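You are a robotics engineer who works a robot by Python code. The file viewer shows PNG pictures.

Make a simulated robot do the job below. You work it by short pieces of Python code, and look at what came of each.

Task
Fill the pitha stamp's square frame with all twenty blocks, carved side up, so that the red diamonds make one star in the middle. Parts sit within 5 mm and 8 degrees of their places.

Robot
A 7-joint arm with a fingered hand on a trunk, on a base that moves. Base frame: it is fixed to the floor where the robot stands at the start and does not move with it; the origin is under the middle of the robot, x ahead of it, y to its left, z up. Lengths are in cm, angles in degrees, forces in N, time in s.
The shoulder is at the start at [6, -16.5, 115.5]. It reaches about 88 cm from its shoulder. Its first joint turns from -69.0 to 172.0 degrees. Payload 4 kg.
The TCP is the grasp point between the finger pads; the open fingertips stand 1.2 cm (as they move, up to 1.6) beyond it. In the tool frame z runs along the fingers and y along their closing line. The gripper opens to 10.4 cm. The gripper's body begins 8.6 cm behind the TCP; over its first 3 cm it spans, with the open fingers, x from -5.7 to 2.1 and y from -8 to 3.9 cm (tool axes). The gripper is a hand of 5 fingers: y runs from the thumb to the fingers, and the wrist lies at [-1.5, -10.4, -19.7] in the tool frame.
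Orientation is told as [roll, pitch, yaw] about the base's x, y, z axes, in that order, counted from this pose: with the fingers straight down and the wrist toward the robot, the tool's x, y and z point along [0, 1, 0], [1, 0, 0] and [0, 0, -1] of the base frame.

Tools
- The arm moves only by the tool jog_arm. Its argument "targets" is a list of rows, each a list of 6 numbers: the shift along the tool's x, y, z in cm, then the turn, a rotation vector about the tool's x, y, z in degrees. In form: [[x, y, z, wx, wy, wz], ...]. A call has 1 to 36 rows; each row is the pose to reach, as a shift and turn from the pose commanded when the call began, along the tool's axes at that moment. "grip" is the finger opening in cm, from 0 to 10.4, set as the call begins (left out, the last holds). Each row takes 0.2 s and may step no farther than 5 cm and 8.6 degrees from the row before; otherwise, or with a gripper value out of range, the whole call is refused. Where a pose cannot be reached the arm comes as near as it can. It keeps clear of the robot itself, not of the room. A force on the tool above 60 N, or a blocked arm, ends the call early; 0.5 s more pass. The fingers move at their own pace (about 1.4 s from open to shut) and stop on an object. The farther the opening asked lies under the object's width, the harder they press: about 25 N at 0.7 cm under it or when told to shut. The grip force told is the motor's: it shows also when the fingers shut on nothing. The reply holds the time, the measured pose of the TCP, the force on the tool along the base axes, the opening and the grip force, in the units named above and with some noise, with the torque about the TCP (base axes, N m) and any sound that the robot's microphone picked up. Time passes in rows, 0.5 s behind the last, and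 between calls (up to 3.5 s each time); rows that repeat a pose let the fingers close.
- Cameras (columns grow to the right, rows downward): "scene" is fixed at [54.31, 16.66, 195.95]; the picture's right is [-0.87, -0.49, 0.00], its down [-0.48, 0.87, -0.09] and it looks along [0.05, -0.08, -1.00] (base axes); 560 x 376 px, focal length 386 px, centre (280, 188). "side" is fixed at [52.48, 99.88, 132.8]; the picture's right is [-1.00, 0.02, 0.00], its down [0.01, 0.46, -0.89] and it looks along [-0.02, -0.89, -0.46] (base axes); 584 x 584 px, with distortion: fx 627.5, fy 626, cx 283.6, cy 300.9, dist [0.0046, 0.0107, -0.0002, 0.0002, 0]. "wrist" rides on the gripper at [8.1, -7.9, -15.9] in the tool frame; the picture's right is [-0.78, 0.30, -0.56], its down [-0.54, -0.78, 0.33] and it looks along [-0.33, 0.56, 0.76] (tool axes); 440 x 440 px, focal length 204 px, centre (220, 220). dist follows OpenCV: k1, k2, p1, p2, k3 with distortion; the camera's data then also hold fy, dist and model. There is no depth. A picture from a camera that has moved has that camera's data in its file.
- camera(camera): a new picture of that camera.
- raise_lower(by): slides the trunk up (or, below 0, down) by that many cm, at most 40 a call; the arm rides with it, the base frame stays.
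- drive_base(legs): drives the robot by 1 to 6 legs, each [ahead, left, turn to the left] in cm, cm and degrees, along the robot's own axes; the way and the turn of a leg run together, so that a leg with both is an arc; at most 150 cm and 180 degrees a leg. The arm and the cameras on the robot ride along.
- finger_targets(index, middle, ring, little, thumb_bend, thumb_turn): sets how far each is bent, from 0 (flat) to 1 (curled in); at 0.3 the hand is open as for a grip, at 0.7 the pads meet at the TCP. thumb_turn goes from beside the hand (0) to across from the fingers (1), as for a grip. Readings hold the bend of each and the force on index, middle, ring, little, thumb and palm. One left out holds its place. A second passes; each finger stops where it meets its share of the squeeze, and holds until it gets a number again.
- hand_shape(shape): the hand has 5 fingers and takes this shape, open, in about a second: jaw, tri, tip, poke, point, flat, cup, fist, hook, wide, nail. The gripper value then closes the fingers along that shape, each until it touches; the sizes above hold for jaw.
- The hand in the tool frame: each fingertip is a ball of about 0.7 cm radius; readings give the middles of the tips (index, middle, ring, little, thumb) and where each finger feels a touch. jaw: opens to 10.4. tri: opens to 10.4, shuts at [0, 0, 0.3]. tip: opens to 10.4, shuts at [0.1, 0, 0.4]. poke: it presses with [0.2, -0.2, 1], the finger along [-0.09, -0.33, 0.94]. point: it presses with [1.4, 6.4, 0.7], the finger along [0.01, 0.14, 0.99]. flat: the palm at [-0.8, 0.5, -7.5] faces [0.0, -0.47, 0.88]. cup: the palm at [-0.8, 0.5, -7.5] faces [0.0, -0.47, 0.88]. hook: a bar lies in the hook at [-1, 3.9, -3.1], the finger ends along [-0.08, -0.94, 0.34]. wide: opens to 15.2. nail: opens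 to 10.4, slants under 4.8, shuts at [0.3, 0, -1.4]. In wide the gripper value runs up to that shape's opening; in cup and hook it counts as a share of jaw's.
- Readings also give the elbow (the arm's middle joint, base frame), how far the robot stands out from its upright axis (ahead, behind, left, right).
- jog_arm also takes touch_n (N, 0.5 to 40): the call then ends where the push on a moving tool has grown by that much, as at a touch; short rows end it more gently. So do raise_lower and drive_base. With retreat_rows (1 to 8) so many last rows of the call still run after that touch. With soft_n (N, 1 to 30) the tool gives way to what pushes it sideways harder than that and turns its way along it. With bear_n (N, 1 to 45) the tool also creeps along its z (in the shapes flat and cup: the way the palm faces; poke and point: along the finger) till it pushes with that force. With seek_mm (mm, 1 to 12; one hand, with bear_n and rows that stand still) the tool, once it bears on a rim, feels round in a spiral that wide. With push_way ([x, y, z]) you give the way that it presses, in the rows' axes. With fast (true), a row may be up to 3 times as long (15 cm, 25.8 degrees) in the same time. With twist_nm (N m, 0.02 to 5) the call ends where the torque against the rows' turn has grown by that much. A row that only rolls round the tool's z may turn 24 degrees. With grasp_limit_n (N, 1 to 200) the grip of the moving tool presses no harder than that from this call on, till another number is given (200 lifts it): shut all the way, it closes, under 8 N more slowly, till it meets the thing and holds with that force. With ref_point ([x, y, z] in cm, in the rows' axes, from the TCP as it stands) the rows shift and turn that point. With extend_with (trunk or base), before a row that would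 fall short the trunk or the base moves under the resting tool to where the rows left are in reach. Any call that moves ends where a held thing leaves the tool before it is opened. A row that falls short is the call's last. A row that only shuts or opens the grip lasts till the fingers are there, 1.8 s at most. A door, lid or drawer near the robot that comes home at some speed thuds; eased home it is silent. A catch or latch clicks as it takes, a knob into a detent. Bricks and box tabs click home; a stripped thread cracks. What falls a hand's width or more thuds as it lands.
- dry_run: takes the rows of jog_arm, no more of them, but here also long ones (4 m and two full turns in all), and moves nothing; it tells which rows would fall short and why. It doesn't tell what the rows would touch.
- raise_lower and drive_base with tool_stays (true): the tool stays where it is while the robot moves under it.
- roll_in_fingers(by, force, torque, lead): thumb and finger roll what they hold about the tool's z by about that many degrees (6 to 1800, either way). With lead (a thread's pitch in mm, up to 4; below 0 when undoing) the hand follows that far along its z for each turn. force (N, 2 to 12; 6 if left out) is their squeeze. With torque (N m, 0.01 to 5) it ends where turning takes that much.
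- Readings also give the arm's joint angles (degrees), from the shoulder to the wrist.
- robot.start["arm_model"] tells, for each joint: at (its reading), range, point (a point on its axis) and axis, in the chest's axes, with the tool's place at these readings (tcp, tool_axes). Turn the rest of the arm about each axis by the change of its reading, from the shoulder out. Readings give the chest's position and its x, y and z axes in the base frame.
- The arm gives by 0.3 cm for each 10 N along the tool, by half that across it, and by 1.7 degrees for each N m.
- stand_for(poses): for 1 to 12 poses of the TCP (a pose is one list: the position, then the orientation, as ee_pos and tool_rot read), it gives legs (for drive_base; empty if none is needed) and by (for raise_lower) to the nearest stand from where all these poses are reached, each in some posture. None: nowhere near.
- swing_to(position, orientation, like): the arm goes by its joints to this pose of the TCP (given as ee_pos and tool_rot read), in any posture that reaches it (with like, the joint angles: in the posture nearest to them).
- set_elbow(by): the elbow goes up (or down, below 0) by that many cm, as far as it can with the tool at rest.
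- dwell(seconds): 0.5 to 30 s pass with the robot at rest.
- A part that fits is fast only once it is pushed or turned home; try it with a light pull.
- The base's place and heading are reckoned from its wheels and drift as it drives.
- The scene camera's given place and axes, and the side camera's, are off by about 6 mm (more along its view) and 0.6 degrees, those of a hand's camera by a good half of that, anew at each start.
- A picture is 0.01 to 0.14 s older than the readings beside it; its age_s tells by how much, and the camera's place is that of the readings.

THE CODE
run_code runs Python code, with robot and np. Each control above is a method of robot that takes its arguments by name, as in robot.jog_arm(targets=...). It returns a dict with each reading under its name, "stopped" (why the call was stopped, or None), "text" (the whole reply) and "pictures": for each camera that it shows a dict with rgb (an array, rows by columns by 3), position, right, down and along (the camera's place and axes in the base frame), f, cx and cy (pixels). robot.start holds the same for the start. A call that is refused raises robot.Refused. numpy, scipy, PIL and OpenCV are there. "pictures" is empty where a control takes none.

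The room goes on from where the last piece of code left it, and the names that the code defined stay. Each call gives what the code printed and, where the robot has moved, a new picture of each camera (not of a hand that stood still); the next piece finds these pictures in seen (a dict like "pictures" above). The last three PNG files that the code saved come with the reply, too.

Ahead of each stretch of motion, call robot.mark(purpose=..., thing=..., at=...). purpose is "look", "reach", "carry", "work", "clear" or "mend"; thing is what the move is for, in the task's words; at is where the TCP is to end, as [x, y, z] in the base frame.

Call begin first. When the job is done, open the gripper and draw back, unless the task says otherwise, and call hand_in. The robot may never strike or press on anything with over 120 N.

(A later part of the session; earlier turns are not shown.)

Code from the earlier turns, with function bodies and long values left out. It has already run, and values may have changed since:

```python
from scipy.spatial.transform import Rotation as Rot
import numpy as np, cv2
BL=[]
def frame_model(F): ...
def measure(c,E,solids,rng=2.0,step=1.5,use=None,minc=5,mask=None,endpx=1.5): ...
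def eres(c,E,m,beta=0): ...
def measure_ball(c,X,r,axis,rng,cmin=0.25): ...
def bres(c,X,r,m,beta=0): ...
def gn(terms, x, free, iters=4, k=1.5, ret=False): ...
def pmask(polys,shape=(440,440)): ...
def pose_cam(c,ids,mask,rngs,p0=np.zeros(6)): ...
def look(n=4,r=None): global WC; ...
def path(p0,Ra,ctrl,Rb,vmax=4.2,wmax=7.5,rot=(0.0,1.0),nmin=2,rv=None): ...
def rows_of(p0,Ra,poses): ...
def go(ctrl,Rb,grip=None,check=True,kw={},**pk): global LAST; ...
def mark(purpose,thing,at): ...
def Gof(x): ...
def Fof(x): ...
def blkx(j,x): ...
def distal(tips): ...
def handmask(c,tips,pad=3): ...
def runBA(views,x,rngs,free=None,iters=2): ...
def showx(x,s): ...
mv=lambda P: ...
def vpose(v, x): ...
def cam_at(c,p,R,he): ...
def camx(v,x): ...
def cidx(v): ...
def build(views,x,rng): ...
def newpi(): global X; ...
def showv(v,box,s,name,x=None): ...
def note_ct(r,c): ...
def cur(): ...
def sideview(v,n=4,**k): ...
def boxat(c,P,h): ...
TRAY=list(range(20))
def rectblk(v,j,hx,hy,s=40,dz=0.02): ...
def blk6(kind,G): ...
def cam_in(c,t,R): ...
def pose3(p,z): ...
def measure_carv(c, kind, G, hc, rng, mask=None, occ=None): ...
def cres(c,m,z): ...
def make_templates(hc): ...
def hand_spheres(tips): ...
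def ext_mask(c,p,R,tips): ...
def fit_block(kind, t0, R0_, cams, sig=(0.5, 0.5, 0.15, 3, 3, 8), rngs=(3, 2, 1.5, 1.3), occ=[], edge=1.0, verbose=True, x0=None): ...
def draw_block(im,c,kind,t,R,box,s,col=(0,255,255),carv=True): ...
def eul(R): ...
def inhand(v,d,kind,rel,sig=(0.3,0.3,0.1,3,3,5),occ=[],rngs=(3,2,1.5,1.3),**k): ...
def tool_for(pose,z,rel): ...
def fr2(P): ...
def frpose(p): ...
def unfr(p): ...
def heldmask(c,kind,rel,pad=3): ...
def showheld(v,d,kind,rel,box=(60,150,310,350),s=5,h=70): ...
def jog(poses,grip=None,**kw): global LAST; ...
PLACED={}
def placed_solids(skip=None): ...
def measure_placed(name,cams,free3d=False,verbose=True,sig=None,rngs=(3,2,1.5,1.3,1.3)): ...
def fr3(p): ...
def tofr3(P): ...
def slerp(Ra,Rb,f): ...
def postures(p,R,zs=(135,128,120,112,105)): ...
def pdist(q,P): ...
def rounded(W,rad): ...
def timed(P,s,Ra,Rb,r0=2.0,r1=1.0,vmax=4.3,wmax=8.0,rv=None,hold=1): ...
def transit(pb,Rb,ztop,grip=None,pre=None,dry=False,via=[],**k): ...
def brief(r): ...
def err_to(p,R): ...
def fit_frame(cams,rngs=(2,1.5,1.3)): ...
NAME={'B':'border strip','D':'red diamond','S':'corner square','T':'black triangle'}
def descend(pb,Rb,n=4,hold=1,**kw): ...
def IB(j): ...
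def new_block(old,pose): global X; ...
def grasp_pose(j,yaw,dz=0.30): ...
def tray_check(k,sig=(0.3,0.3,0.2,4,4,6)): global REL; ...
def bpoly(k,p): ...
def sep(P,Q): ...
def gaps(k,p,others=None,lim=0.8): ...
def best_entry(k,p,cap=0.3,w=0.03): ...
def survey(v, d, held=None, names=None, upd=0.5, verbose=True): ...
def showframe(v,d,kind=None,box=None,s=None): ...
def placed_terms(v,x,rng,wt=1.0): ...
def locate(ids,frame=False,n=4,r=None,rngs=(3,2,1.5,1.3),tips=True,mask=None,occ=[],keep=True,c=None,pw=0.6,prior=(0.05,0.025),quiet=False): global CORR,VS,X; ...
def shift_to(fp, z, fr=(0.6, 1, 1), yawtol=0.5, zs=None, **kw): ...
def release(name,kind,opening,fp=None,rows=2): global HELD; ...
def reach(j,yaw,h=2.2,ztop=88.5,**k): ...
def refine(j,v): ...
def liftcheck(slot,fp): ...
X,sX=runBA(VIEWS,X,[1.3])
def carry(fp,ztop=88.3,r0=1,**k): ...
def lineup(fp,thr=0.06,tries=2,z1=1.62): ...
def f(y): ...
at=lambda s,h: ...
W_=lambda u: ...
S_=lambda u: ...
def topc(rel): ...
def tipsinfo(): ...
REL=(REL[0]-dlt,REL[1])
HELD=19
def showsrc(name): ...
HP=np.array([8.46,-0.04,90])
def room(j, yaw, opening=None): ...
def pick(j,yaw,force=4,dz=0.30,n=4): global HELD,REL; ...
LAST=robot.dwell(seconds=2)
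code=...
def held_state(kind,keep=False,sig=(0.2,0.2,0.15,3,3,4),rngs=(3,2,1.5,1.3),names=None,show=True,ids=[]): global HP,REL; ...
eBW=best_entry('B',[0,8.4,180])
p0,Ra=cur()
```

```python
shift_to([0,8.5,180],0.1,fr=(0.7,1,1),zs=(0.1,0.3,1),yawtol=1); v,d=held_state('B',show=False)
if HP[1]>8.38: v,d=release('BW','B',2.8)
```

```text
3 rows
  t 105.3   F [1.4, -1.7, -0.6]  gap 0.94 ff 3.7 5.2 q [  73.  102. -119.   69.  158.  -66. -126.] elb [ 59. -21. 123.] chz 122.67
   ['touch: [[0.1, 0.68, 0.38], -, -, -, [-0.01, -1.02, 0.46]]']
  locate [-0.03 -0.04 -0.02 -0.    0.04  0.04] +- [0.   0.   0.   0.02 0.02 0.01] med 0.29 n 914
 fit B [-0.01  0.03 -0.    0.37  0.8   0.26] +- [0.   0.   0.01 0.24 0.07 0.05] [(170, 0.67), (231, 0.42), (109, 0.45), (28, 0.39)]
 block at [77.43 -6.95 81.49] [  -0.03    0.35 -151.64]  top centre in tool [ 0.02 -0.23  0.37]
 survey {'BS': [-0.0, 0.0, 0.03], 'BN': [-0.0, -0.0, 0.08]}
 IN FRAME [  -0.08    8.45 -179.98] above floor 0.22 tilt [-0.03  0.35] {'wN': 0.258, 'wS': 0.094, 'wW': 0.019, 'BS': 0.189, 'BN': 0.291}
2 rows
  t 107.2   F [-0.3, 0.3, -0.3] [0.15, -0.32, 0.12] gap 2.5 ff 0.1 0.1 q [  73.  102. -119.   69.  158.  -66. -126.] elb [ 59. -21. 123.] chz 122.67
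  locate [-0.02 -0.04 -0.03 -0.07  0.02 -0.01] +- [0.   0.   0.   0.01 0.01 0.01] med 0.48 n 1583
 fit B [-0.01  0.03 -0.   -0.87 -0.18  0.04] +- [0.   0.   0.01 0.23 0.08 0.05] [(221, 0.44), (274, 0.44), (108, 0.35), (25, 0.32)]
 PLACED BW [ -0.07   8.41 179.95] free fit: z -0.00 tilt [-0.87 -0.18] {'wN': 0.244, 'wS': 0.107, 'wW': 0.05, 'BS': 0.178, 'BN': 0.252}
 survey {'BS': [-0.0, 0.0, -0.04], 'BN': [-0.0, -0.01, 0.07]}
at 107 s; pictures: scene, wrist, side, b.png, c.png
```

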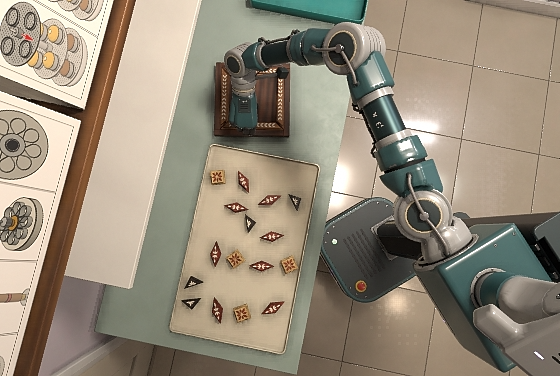

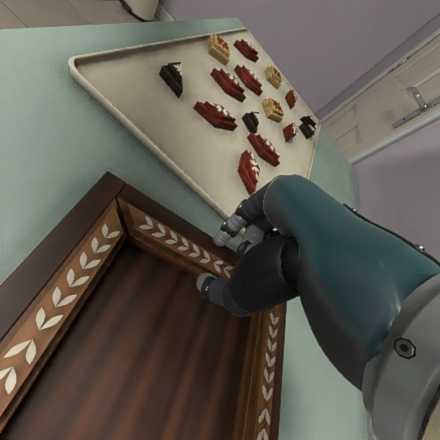

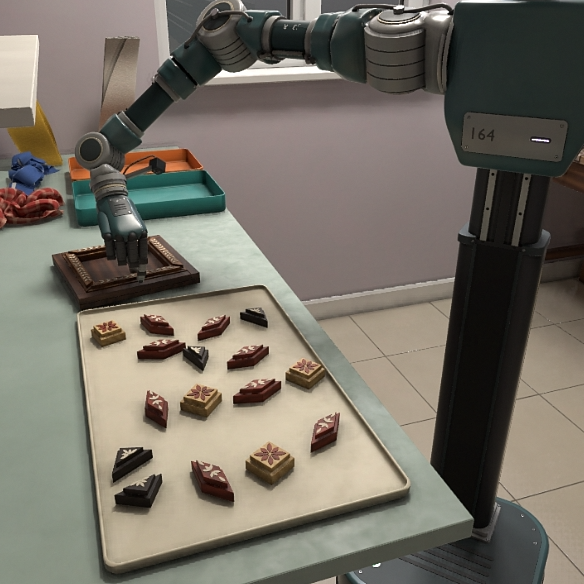

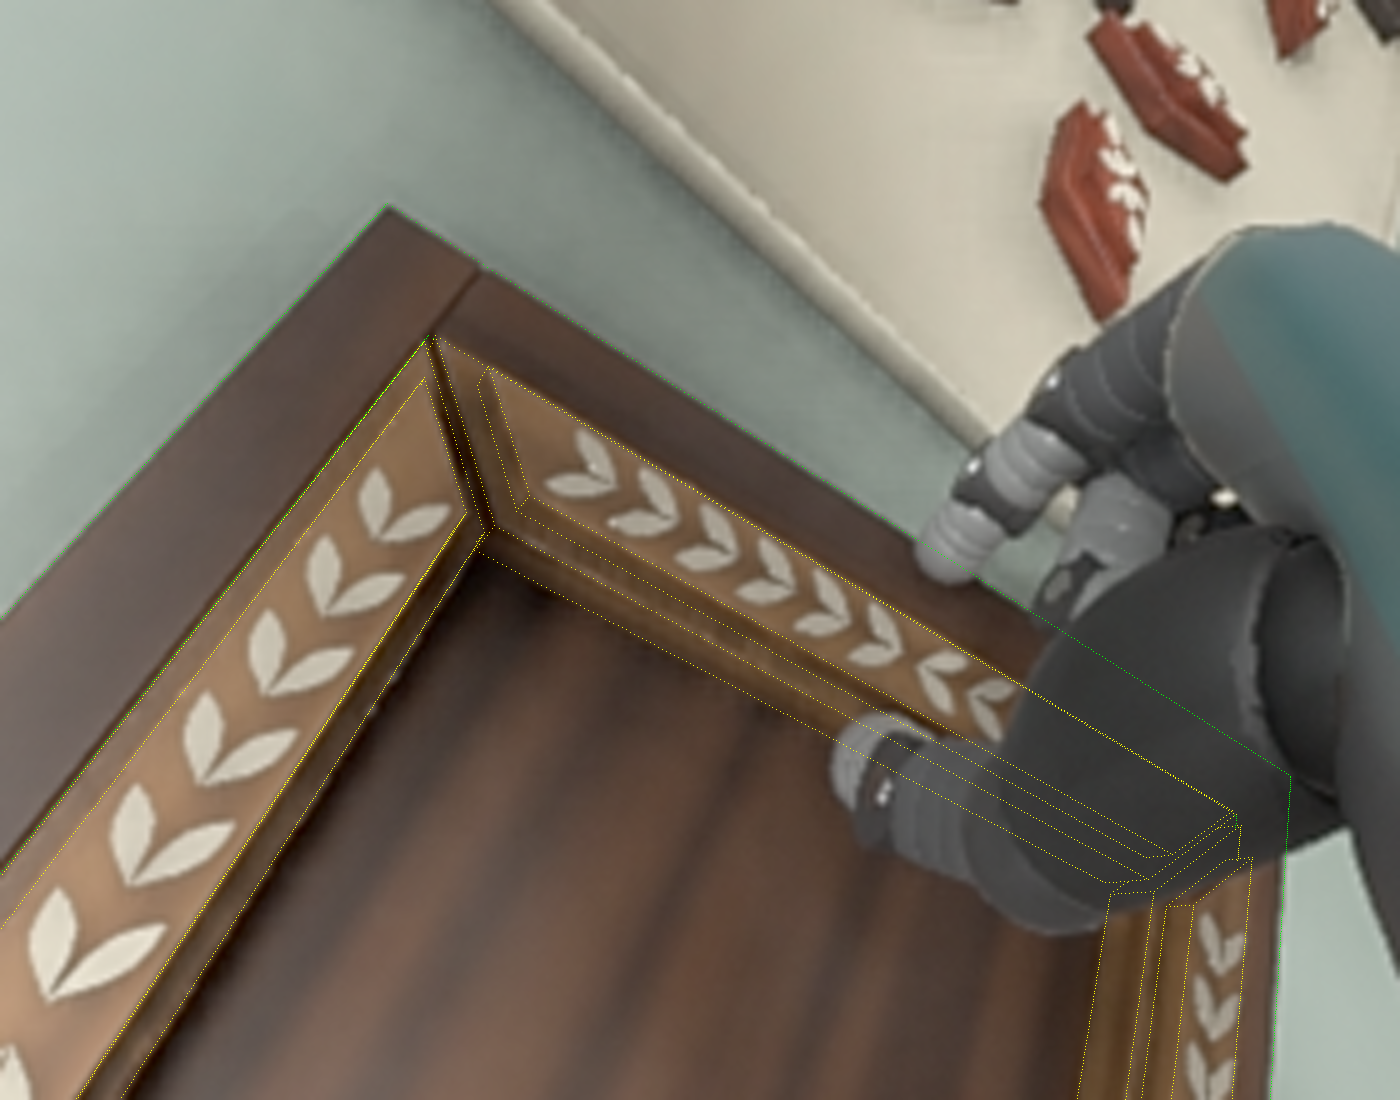

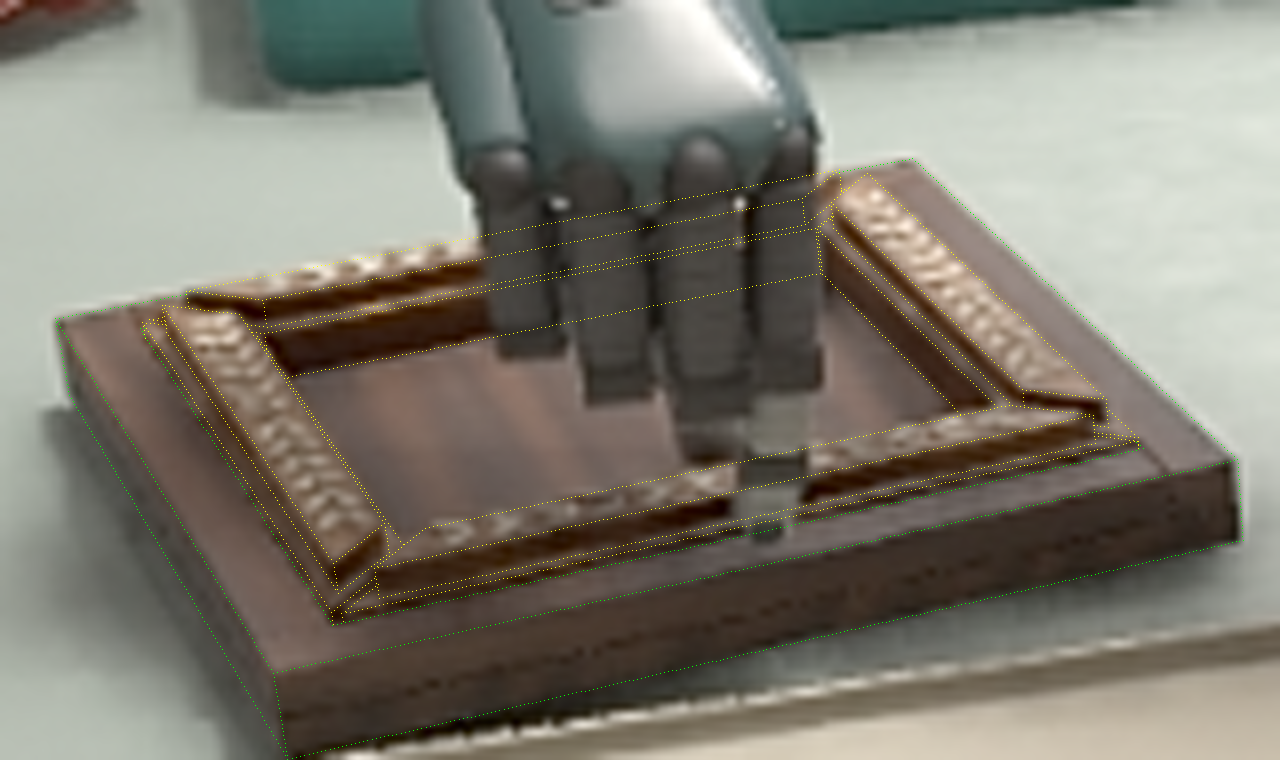

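```python
v=reach(9,65); refine(9,v)
```

```text
14 rows
  t 111.2   F [-0.7, 0.7, 0.9]  gap 4.43 ff 0.0 0.1 q [ 40.  77. -69. 120.  32. -45.  58.] elb [ 65. -10. 116.] chz 122.63
  locate [-0.02  0.08  0.09  0.03  0.03  0.04] +- [0.   0.   0.   0.01 0.01 0.01] med 0.62 n 1425
  error in tool axes [ 0.03  0.11 -0.12] [-0.27  0.21 -0.01]
  refine 9 [-0.02 -0.02 -0.07]
at 111 s; pictures: scene, wrist, side
```

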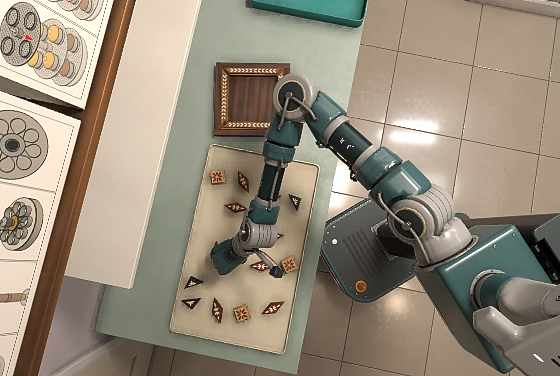

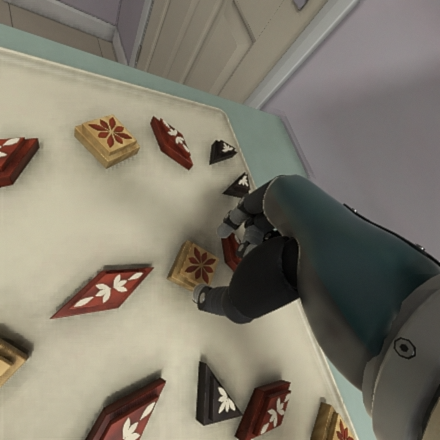

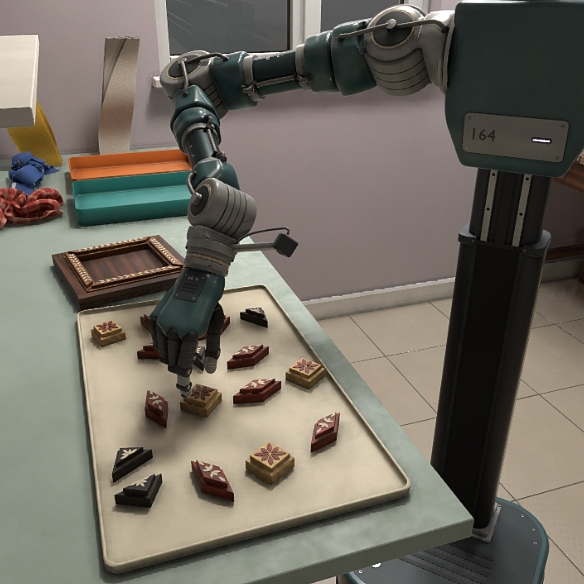

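```python
print(LAST['fingertips'][0],LAST['fingertips'][4]); v,d=pick(9,65); print(LAST['touch'])
```

```text
[-0.04, 3.14, 0.56] [0.0, -3.14, 0.24]
5 rows
  t 112.4   F [-0.9, 0.0, -0.3]  gap 4.43 ff 0.1 0.0 q [ 38.  75. -69. 117.  29. -43.  59.] elb [ 64. -10. 115.] chz 122.63
  locate [ 0.03  0.1   0.01  0.03 -0.01  0.04] +- [0.   0.   0.   0.01 0.01 0.01] med 0.67 n 1382
  error in tool axes [-0.18  0.06 -0.06] [ 0.11 -0.14 -0.06]
8 rows
  t 114.1   F [-1.0, -0.6, -0.4] [0.11, -0.16, 0.38] gap 2.92 ff 3.9 4.1 q [ 38.  75. -69. 118.  28. -44.  60.] elb [ 64. -10. 115.] chz 122.63
   ['touch: [[-0.04, 1.69, 0.52], -, -, -, [-0.05, -1.87, 0.4]]']
  locate [ 0.07 -0.01  0.02  0.03 -0.   -0.09] +- [0.   0.   0.   0.01 0.01 0.01] med 0.66 n 1275
  error in tool axes [ 0.01  0.01 -0.03] [ 0.12 -0.13 -0.07]
 fit S [ 0.07 -0.06 -0.01 -0.34  0.7   0.44] +- [0.01 0.01 0.01 0.32 0.23 0.15] [(87, 0.63), (112, 0.33), (48, 0.54), (68, 0.26)]
 block at [62.17 29.95 80.63] [ -0.34   0.7  155.39]  top centre in tool [ 0.11 -0.05  0.34]
[-0.01, 2.17, 0.49] [0.03, -2.37, 0.24]
[[-0.04, 1.69, 0.52], None, None, None, [-0.05, -1.87, 0.4]]
at 114 s; pictures: scene, wrist, side, b.png, c.png
```

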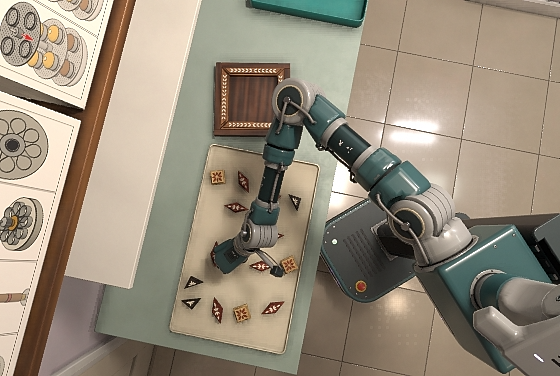

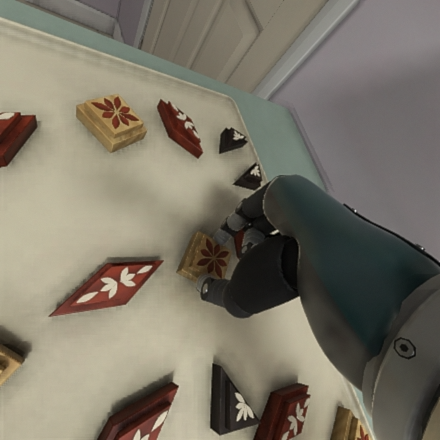

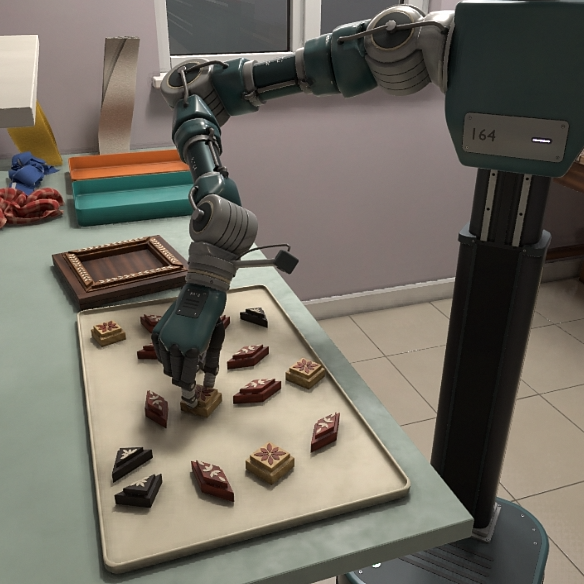

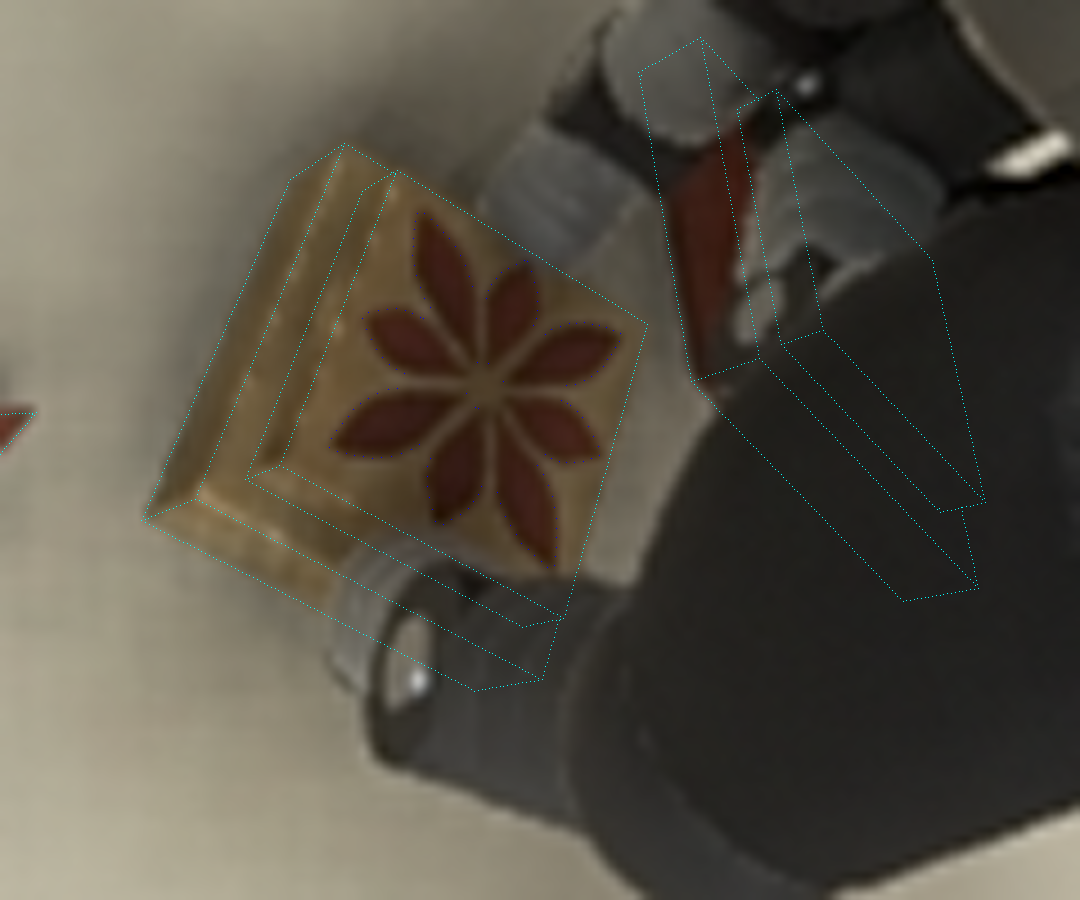

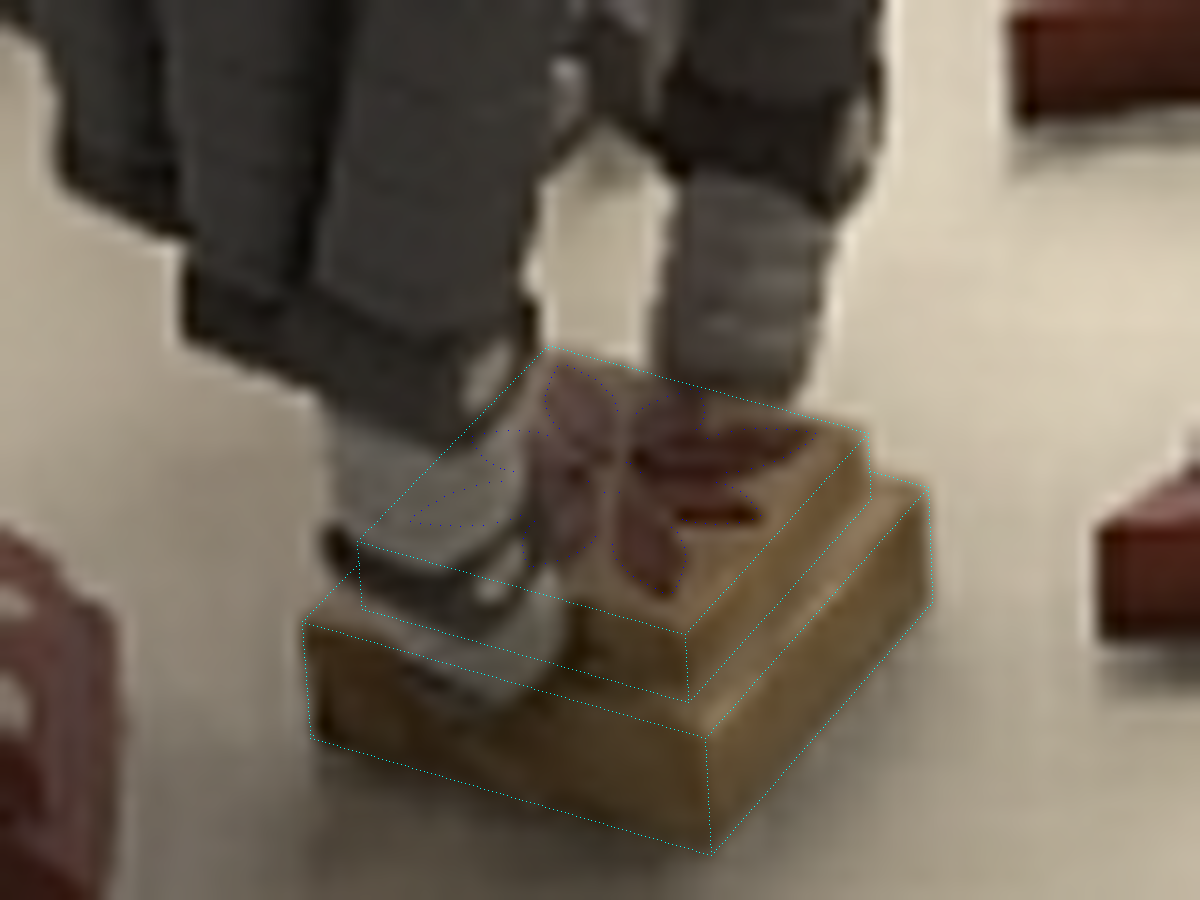

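```python
code='''
def liftcheck(fp):
    k=BL[HELD][0]; ph,Rh=tool_for(unfr(fp),X[31]+0.9,REL); mark('carry',NAME[k],ph); rel0=REL
    p0,Ra=cur(); jog([(p0+[0,0,z],Ra) for z in (0.3,0.9,1.4)]); v,d=tray_check(k)
    dz=topc(REL)[2]-topc(rel0)[2]; rv=np.degrees(Rot.from_matrix(REL[1]@rel0[1].T).as_rotvec())
    ok=topc(REL)[2]<0.47 and dz<0.12 and np.abs(rv[:2]).max()<5 and abs(rv[2])<6; print(' lift: slid %.2f'%dz,'turned',rv,'OK' if ok else 'DOUBT'); return ok
'''
open('lib34.py','w').write(code); exec(code)
print({n:np.round(q,2).tolist() for n,(k,q) in PLACED.items()})
fp=np.array([5.0,5.0,90]); print(gaps('S',fp))
if liftcheck(fp): v,d=carry(fp,ztop=87.4,vmax=3.6)
```

```text
{'BS': [-8.43, -0.05, -89.9], 'BE': [-0.09, -8.43, -0.13], 'BN': [8.41, -0.06, 89.95], 'BW': [-0.07, 8.41, 179.95]}
{'BN': 0.212, 'BW': 0.211}
3 rows
  t 115.1   F [0.1, -1.0, -0.4]  gap 2.92 ff 4.0 3.8 q [ 38.  76. -69. 119.  30. -45.  59.] elb [ 64. -10. 115.] chz 122.63
   ['touch: [[0.04, 1.73, 0.52], -, -, -, [-0.03, -1.7, 0.44]]']
  locate [ 0.04  0.1  -0.04 -0.01  0.04 -0.06] +- [0.   0.   0.   0.01 0.01 0.01] med 0.65 n 1315
 fit S [-0.03 -0.01 -0.01 -0.97 -0.37 -0.17] +- [0.01 0.01 0.01 0.36 0.27 0.15] [(86, 0.8), (110, 0.32), (50, 0.44), (62, 0.23)]
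 block at [62.12 29.93 82.  ] [ -1.37   0.37 155.22]  top centre in tool [ 0.08 -0.04  0.35]
 lift: slid 0.01 turned [-0.97  0.38  0.17] OK
17 rows
  t 118.7   F [-0.2, 0.2, 0.5]  gap 2.89 ff 3.9 3.7 q [ 43. 113. -99.  95.  24.  -1.  89.] elb [ 56. -22. 131.] chz 122.73
   ['touch: [[0.0, 1.67, 0.52], -, -, -, [-0.02, -1.7, 0.38]]']
  locate [-0.04 -0.07  0.02  0.06  0.    0.01] +- [0.   0.   0.01 0.02 0.02 0.01] med 0.31 n 1229
 fit S [ 0.03  0.02  0.    0.9  -0.98 -0.1 ] +- [0.01 0.01 0.02 0.33 0.28 0.17] [(84, 0.68), (110, 0.29), (29, 0.34), (17, 0.22)]
 block at [83.28 -7.8  83.34] [  0.99  -1.31 118.09]  top centre in tool [ 0.11 -0.06  0.35]
 survey {'BE': [-0.01, -0.01, -0.03], 'BW': [0.01, -0.01, 0.03]}
 IN FRAME [ 4.67  4.93 89.76] above floor 2.07 tilt [ 0.99 -1.31] {'BN': 0.539, 'BW': 0.274}
at 119 s; pictures: scene, wrist, side, b.png, c.png
```

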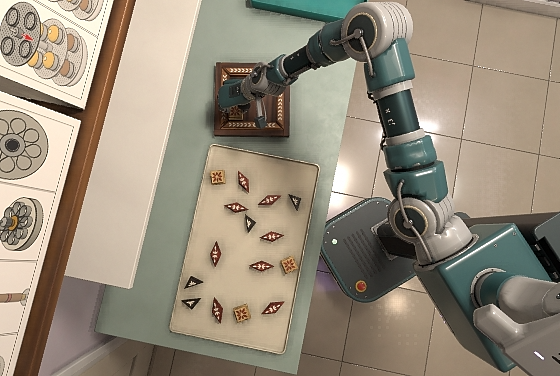

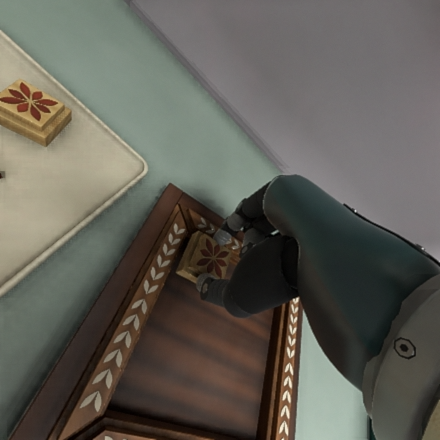

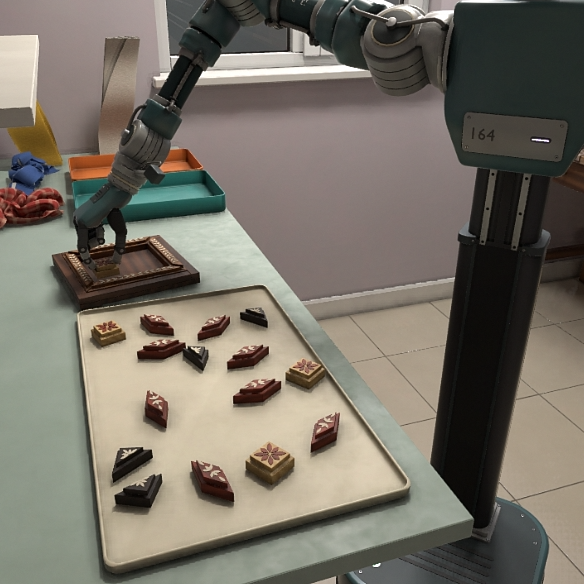

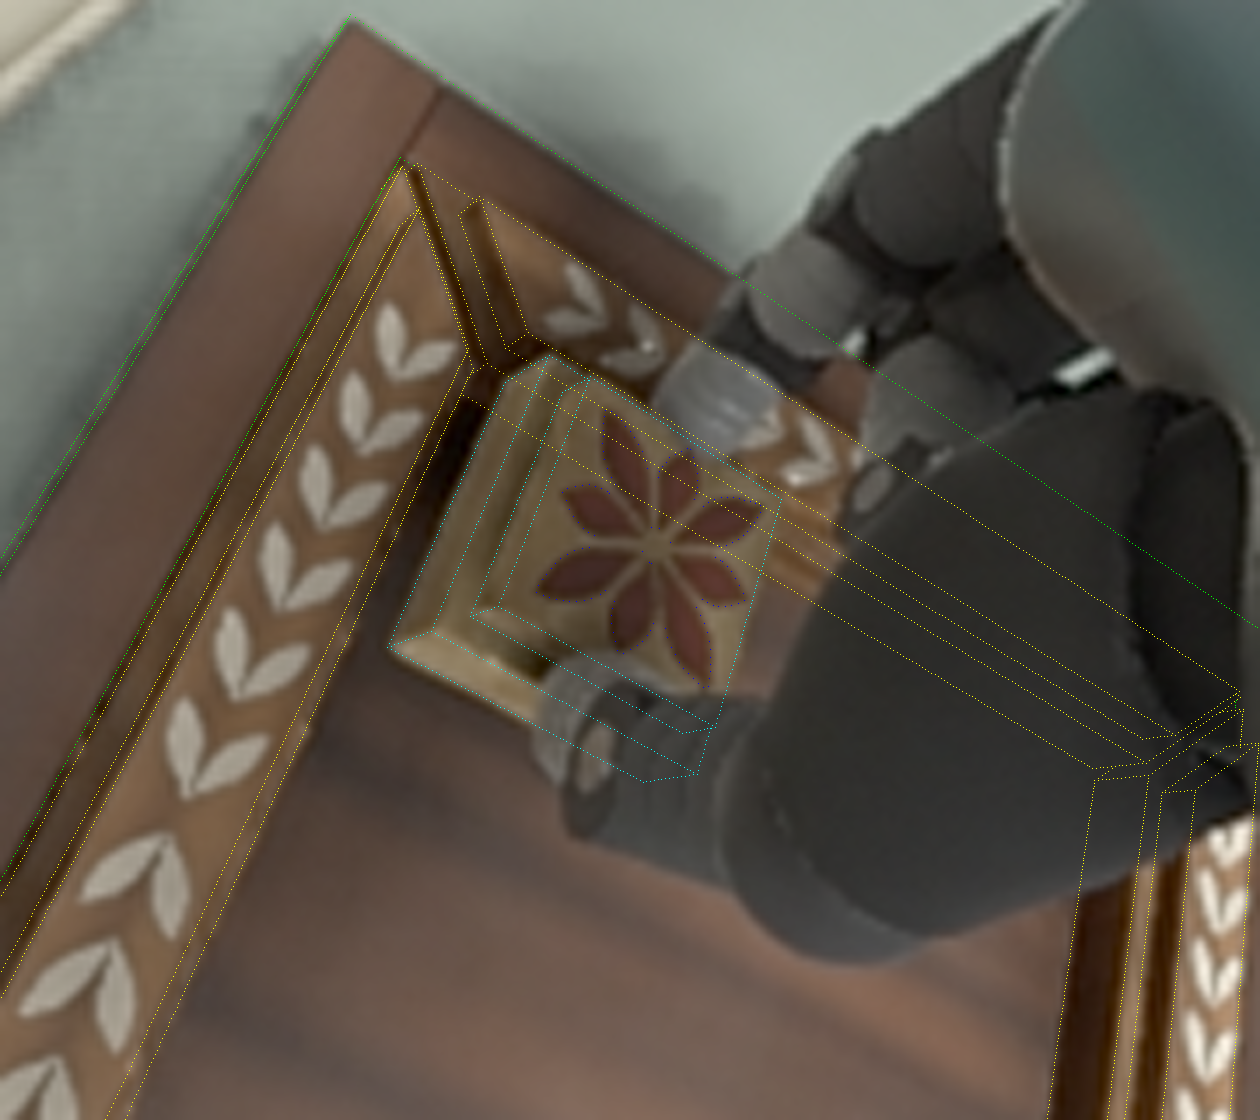

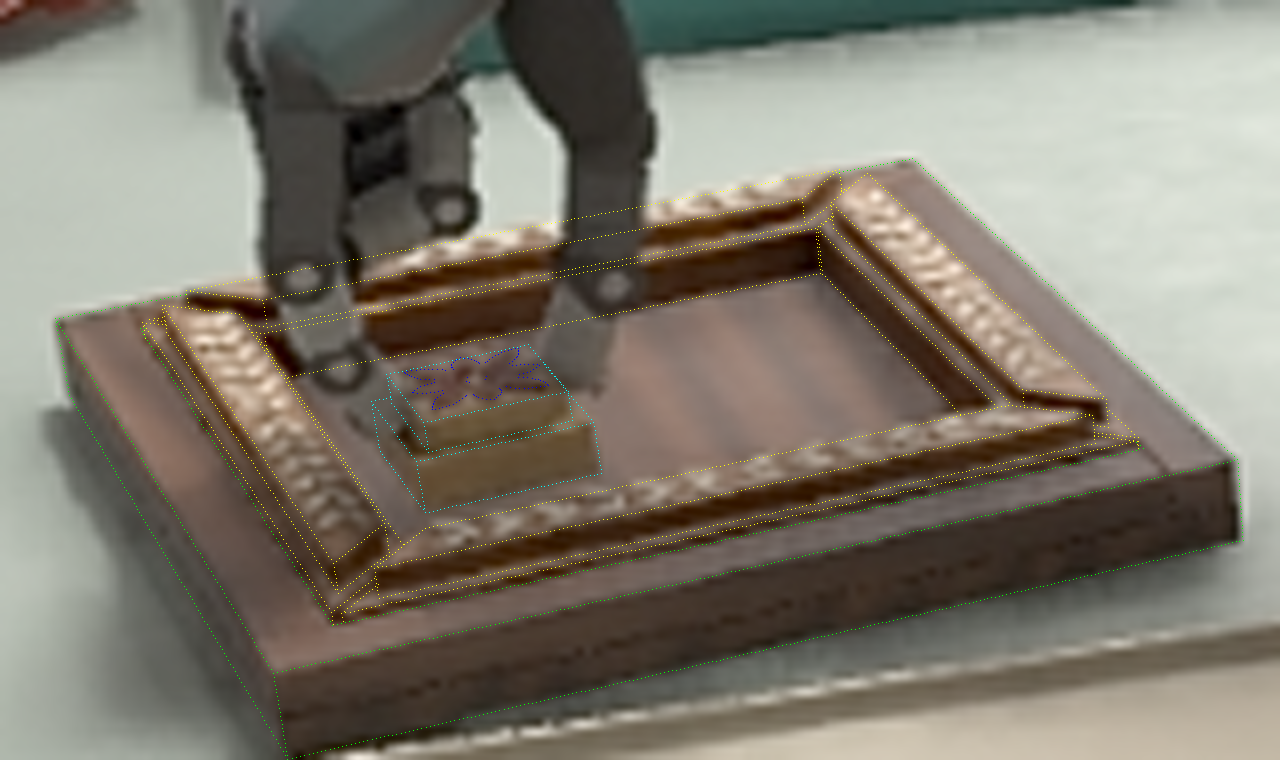

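```python
shift_to([5.02,5.02,90],1.08,fr=(0.6,1,1,1),zs=(0.25,0.6,1,1),yawtol=1.5,touch_n=3); v,d=held_state('S')
```

```text
4 rows
  t 119.8   F [0.4, 0.7, 0.6]  gap 2.89 ff 3.9 3.6 q [  45.  111. -101.   94.   24.   -2.   88.] elb [ 57. -22. 130.] chz 122.73
   ['touch: [[-0.05, 1.67, 0.52], -, -, -, [0.0, -1.72, 0.41]]']
  locate [ 0.   -0.08  0.16  0.09  0.11 -0.02] +- [0.   0.   0.01 0.02 0.02 0.01] med 0.64 n 1176
 fit S [-0.03 -0.03 -0.06  0.1   0.84 -0.07] +- [0.01 0.01 0.02 0.36 0.28 0.17] [(83, 0.6), (112, 0.28), (24, 0.36), (22, 0.2)]
 block at [83.64 -7.49 82.35] [  1.09  -0.51 117.98]  top centre in tool [ 0.08 -0.03  0.41]
 survey {'BE': [-0.03, 0.0, -0.05], 'BW': [0.0, 0.04, -0.03]}
 IN FRAME [ 5.13  5.03 89.64] above floor 1.08 tilt [ 1.09 -0.51] {'BN': 0.072, 'BW': 0.187}
at 120 s; pictures: scene, wrist, side, b.png, c.png
```

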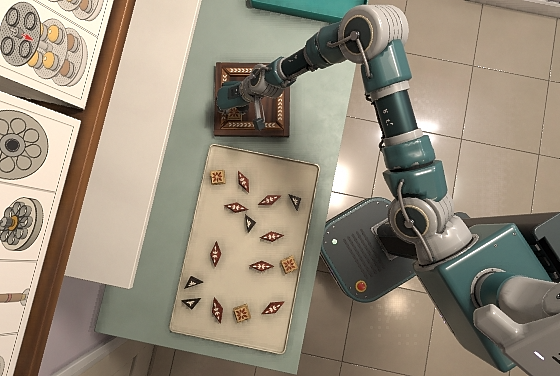

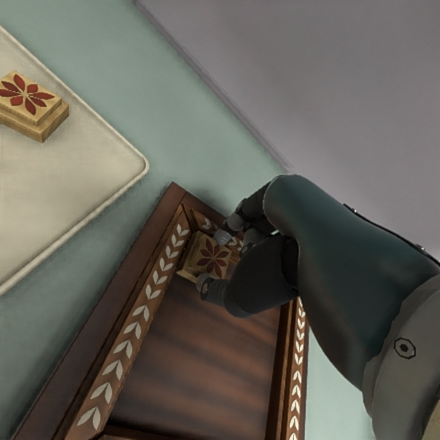

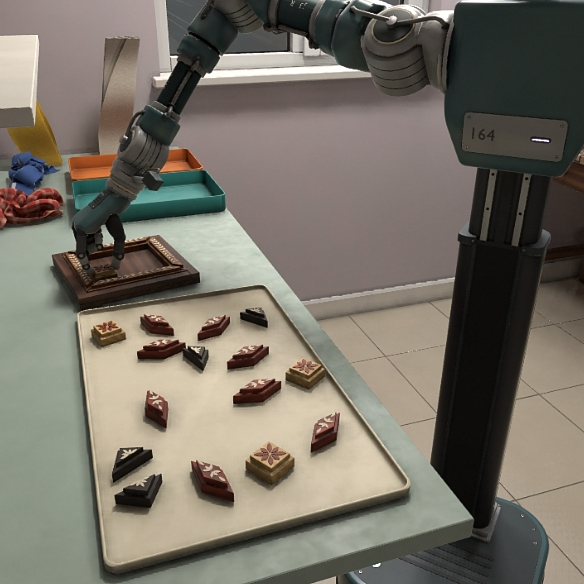

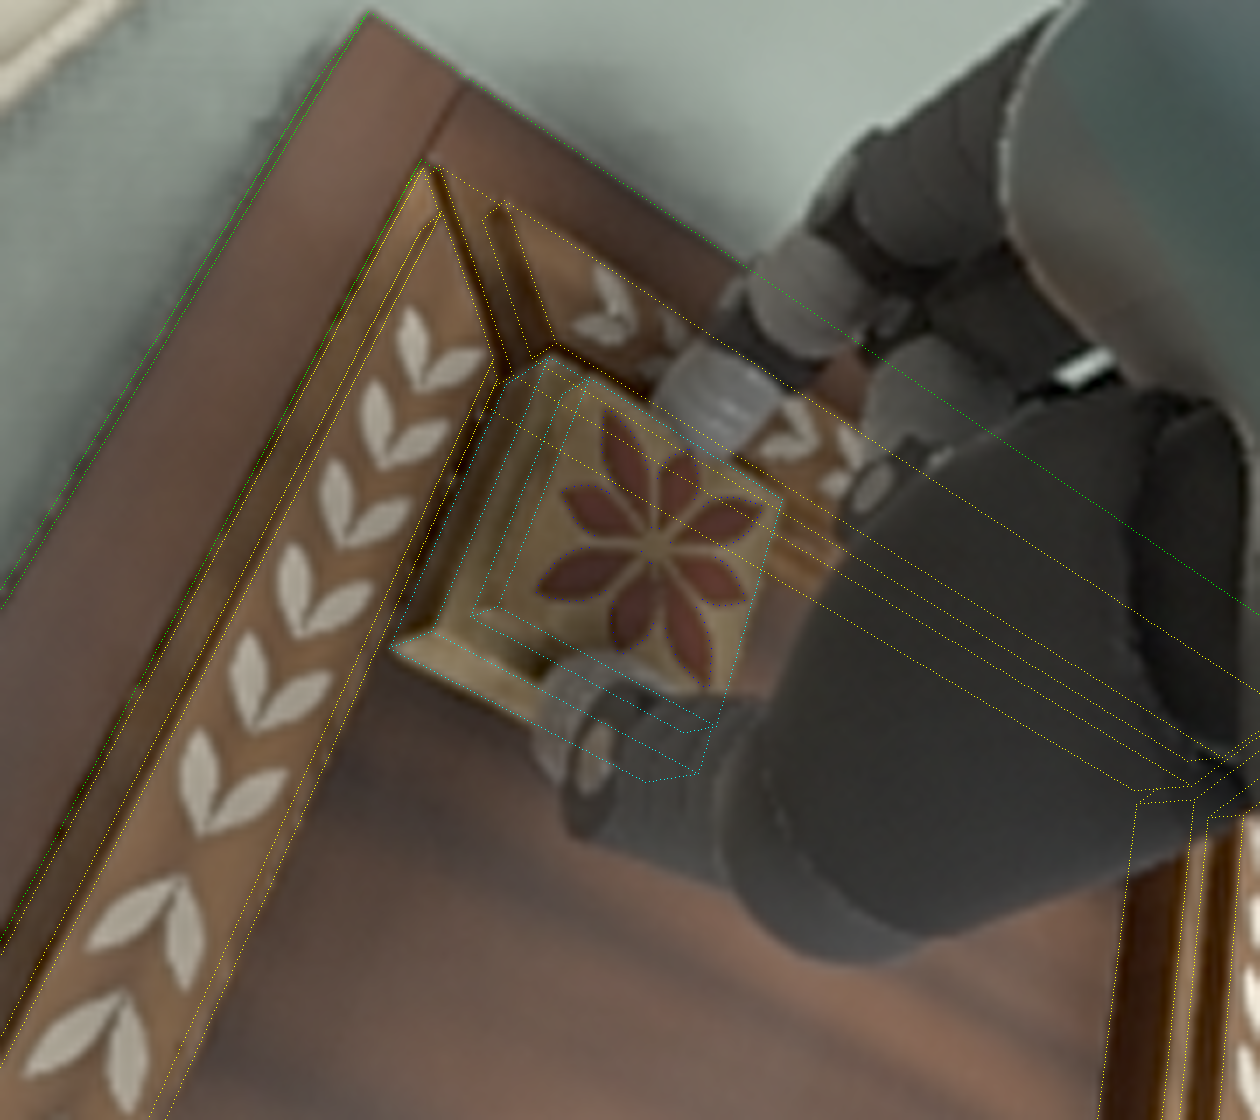

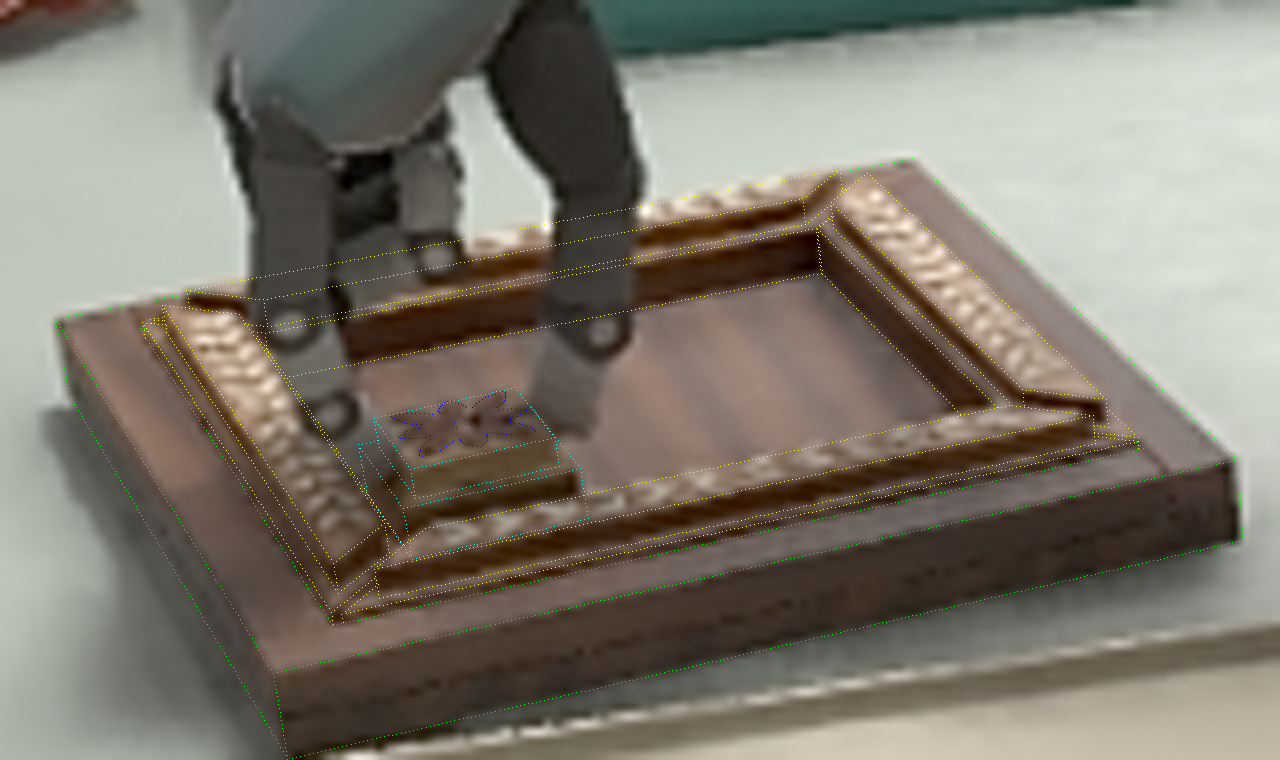

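```python
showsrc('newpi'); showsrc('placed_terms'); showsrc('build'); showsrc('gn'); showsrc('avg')
print({n:np.round(q,2).tolist() for n,(k,q) in PLACED.items()})
c=look(4,LAST); occ=placed_solids()
for rngs in [(3,2,1.5,1.3),(4,3,3,2,2,1.5,1.3,1.3),(6,5,4,3,2,1.5,1.3)]:
    v=locate([],frame=True,c=c,mask=heldmask(c,'S',REL),tips=False,rngs=rngs,occ=occ,keep=False)
v=locate(TRAY,frame=True,c=c,mask=heldmask(c,'S',REL),tips=False,rngs=rngs,occ=occ,keep=False)
showframe(v,None,'S',(10,150,330,440),4)
```

```text
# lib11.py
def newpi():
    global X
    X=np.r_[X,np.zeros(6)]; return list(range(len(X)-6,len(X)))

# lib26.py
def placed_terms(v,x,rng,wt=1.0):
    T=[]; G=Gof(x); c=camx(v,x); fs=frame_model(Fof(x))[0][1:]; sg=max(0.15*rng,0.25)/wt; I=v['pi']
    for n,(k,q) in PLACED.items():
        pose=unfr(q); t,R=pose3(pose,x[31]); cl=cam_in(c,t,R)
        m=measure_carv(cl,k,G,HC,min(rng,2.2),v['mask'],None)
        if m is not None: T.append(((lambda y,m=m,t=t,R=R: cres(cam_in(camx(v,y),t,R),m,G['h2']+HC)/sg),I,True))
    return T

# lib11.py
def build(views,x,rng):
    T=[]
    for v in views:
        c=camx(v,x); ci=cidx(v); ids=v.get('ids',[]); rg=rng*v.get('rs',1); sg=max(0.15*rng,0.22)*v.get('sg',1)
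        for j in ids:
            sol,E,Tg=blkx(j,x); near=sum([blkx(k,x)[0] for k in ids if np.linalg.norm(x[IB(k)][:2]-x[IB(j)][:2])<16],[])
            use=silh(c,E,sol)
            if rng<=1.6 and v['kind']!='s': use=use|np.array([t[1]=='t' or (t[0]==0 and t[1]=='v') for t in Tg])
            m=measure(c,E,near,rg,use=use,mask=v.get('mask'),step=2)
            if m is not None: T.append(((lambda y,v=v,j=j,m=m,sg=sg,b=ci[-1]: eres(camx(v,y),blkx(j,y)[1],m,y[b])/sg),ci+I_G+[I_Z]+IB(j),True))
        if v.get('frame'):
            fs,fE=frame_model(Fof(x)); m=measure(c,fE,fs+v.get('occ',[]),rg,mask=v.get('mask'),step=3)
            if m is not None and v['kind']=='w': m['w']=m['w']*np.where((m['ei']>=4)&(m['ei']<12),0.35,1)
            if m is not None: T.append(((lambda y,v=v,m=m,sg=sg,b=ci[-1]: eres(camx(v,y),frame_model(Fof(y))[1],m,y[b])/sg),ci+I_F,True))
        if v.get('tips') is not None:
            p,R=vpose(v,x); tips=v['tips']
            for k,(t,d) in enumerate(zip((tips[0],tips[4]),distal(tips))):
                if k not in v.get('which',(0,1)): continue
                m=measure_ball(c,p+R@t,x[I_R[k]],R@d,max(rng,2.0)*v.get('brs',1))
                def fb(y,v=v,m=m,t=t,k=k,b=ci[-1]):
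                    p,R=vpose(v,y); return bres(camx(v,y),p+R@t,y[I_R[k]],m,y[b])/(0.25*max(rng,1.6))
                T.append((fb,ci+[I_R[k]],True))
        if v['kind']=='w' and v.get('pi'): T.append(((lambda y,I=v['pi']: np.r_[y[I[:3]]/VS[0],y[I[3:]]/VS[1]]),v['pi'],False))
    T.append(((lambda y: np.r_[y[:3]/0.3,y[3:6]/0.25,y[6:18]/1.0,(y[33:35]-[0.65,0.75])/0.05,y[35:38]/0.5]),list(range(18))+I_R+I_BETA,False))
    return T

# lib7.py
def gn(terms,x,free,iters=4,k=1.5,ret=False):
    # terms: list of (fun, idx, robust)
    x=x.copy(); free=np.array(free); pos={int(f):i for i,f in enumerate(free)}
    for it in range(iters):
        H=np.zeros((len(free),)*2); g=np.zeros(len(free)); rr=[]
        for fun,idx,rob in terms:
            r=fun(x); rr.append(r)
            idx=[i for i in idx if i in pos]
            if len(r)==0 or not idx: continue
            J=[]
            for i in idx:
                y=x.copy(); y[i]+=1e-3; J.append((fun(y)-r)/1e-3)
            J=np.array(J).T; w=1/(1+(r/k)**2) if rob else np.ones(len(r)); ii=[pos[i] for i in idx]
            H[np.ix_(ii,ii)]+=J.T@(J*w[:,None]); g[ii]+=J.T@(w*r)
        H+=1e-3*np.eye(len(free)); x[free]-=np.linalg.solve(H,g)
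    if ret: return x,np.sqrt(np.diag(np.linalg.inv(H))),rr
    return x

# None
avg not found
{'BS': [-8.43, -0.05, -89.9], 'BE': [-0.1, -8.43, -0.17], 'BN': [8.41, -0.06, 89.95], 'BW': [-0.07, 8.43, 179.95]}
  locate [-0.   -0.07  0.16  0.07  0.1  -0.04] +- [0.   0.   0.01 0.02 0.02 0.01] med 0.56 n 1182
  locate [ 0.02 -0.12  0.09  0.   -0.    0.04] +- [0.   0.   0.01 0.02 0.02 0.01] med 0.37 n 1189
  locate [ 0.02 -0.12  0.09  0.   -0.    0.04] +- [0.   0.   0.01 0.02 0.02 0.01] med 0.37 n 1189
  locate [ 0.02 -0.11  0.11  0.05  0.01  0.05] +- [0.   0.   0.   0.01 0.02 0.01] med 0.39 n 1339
at 120 s; pictures: b.png
```

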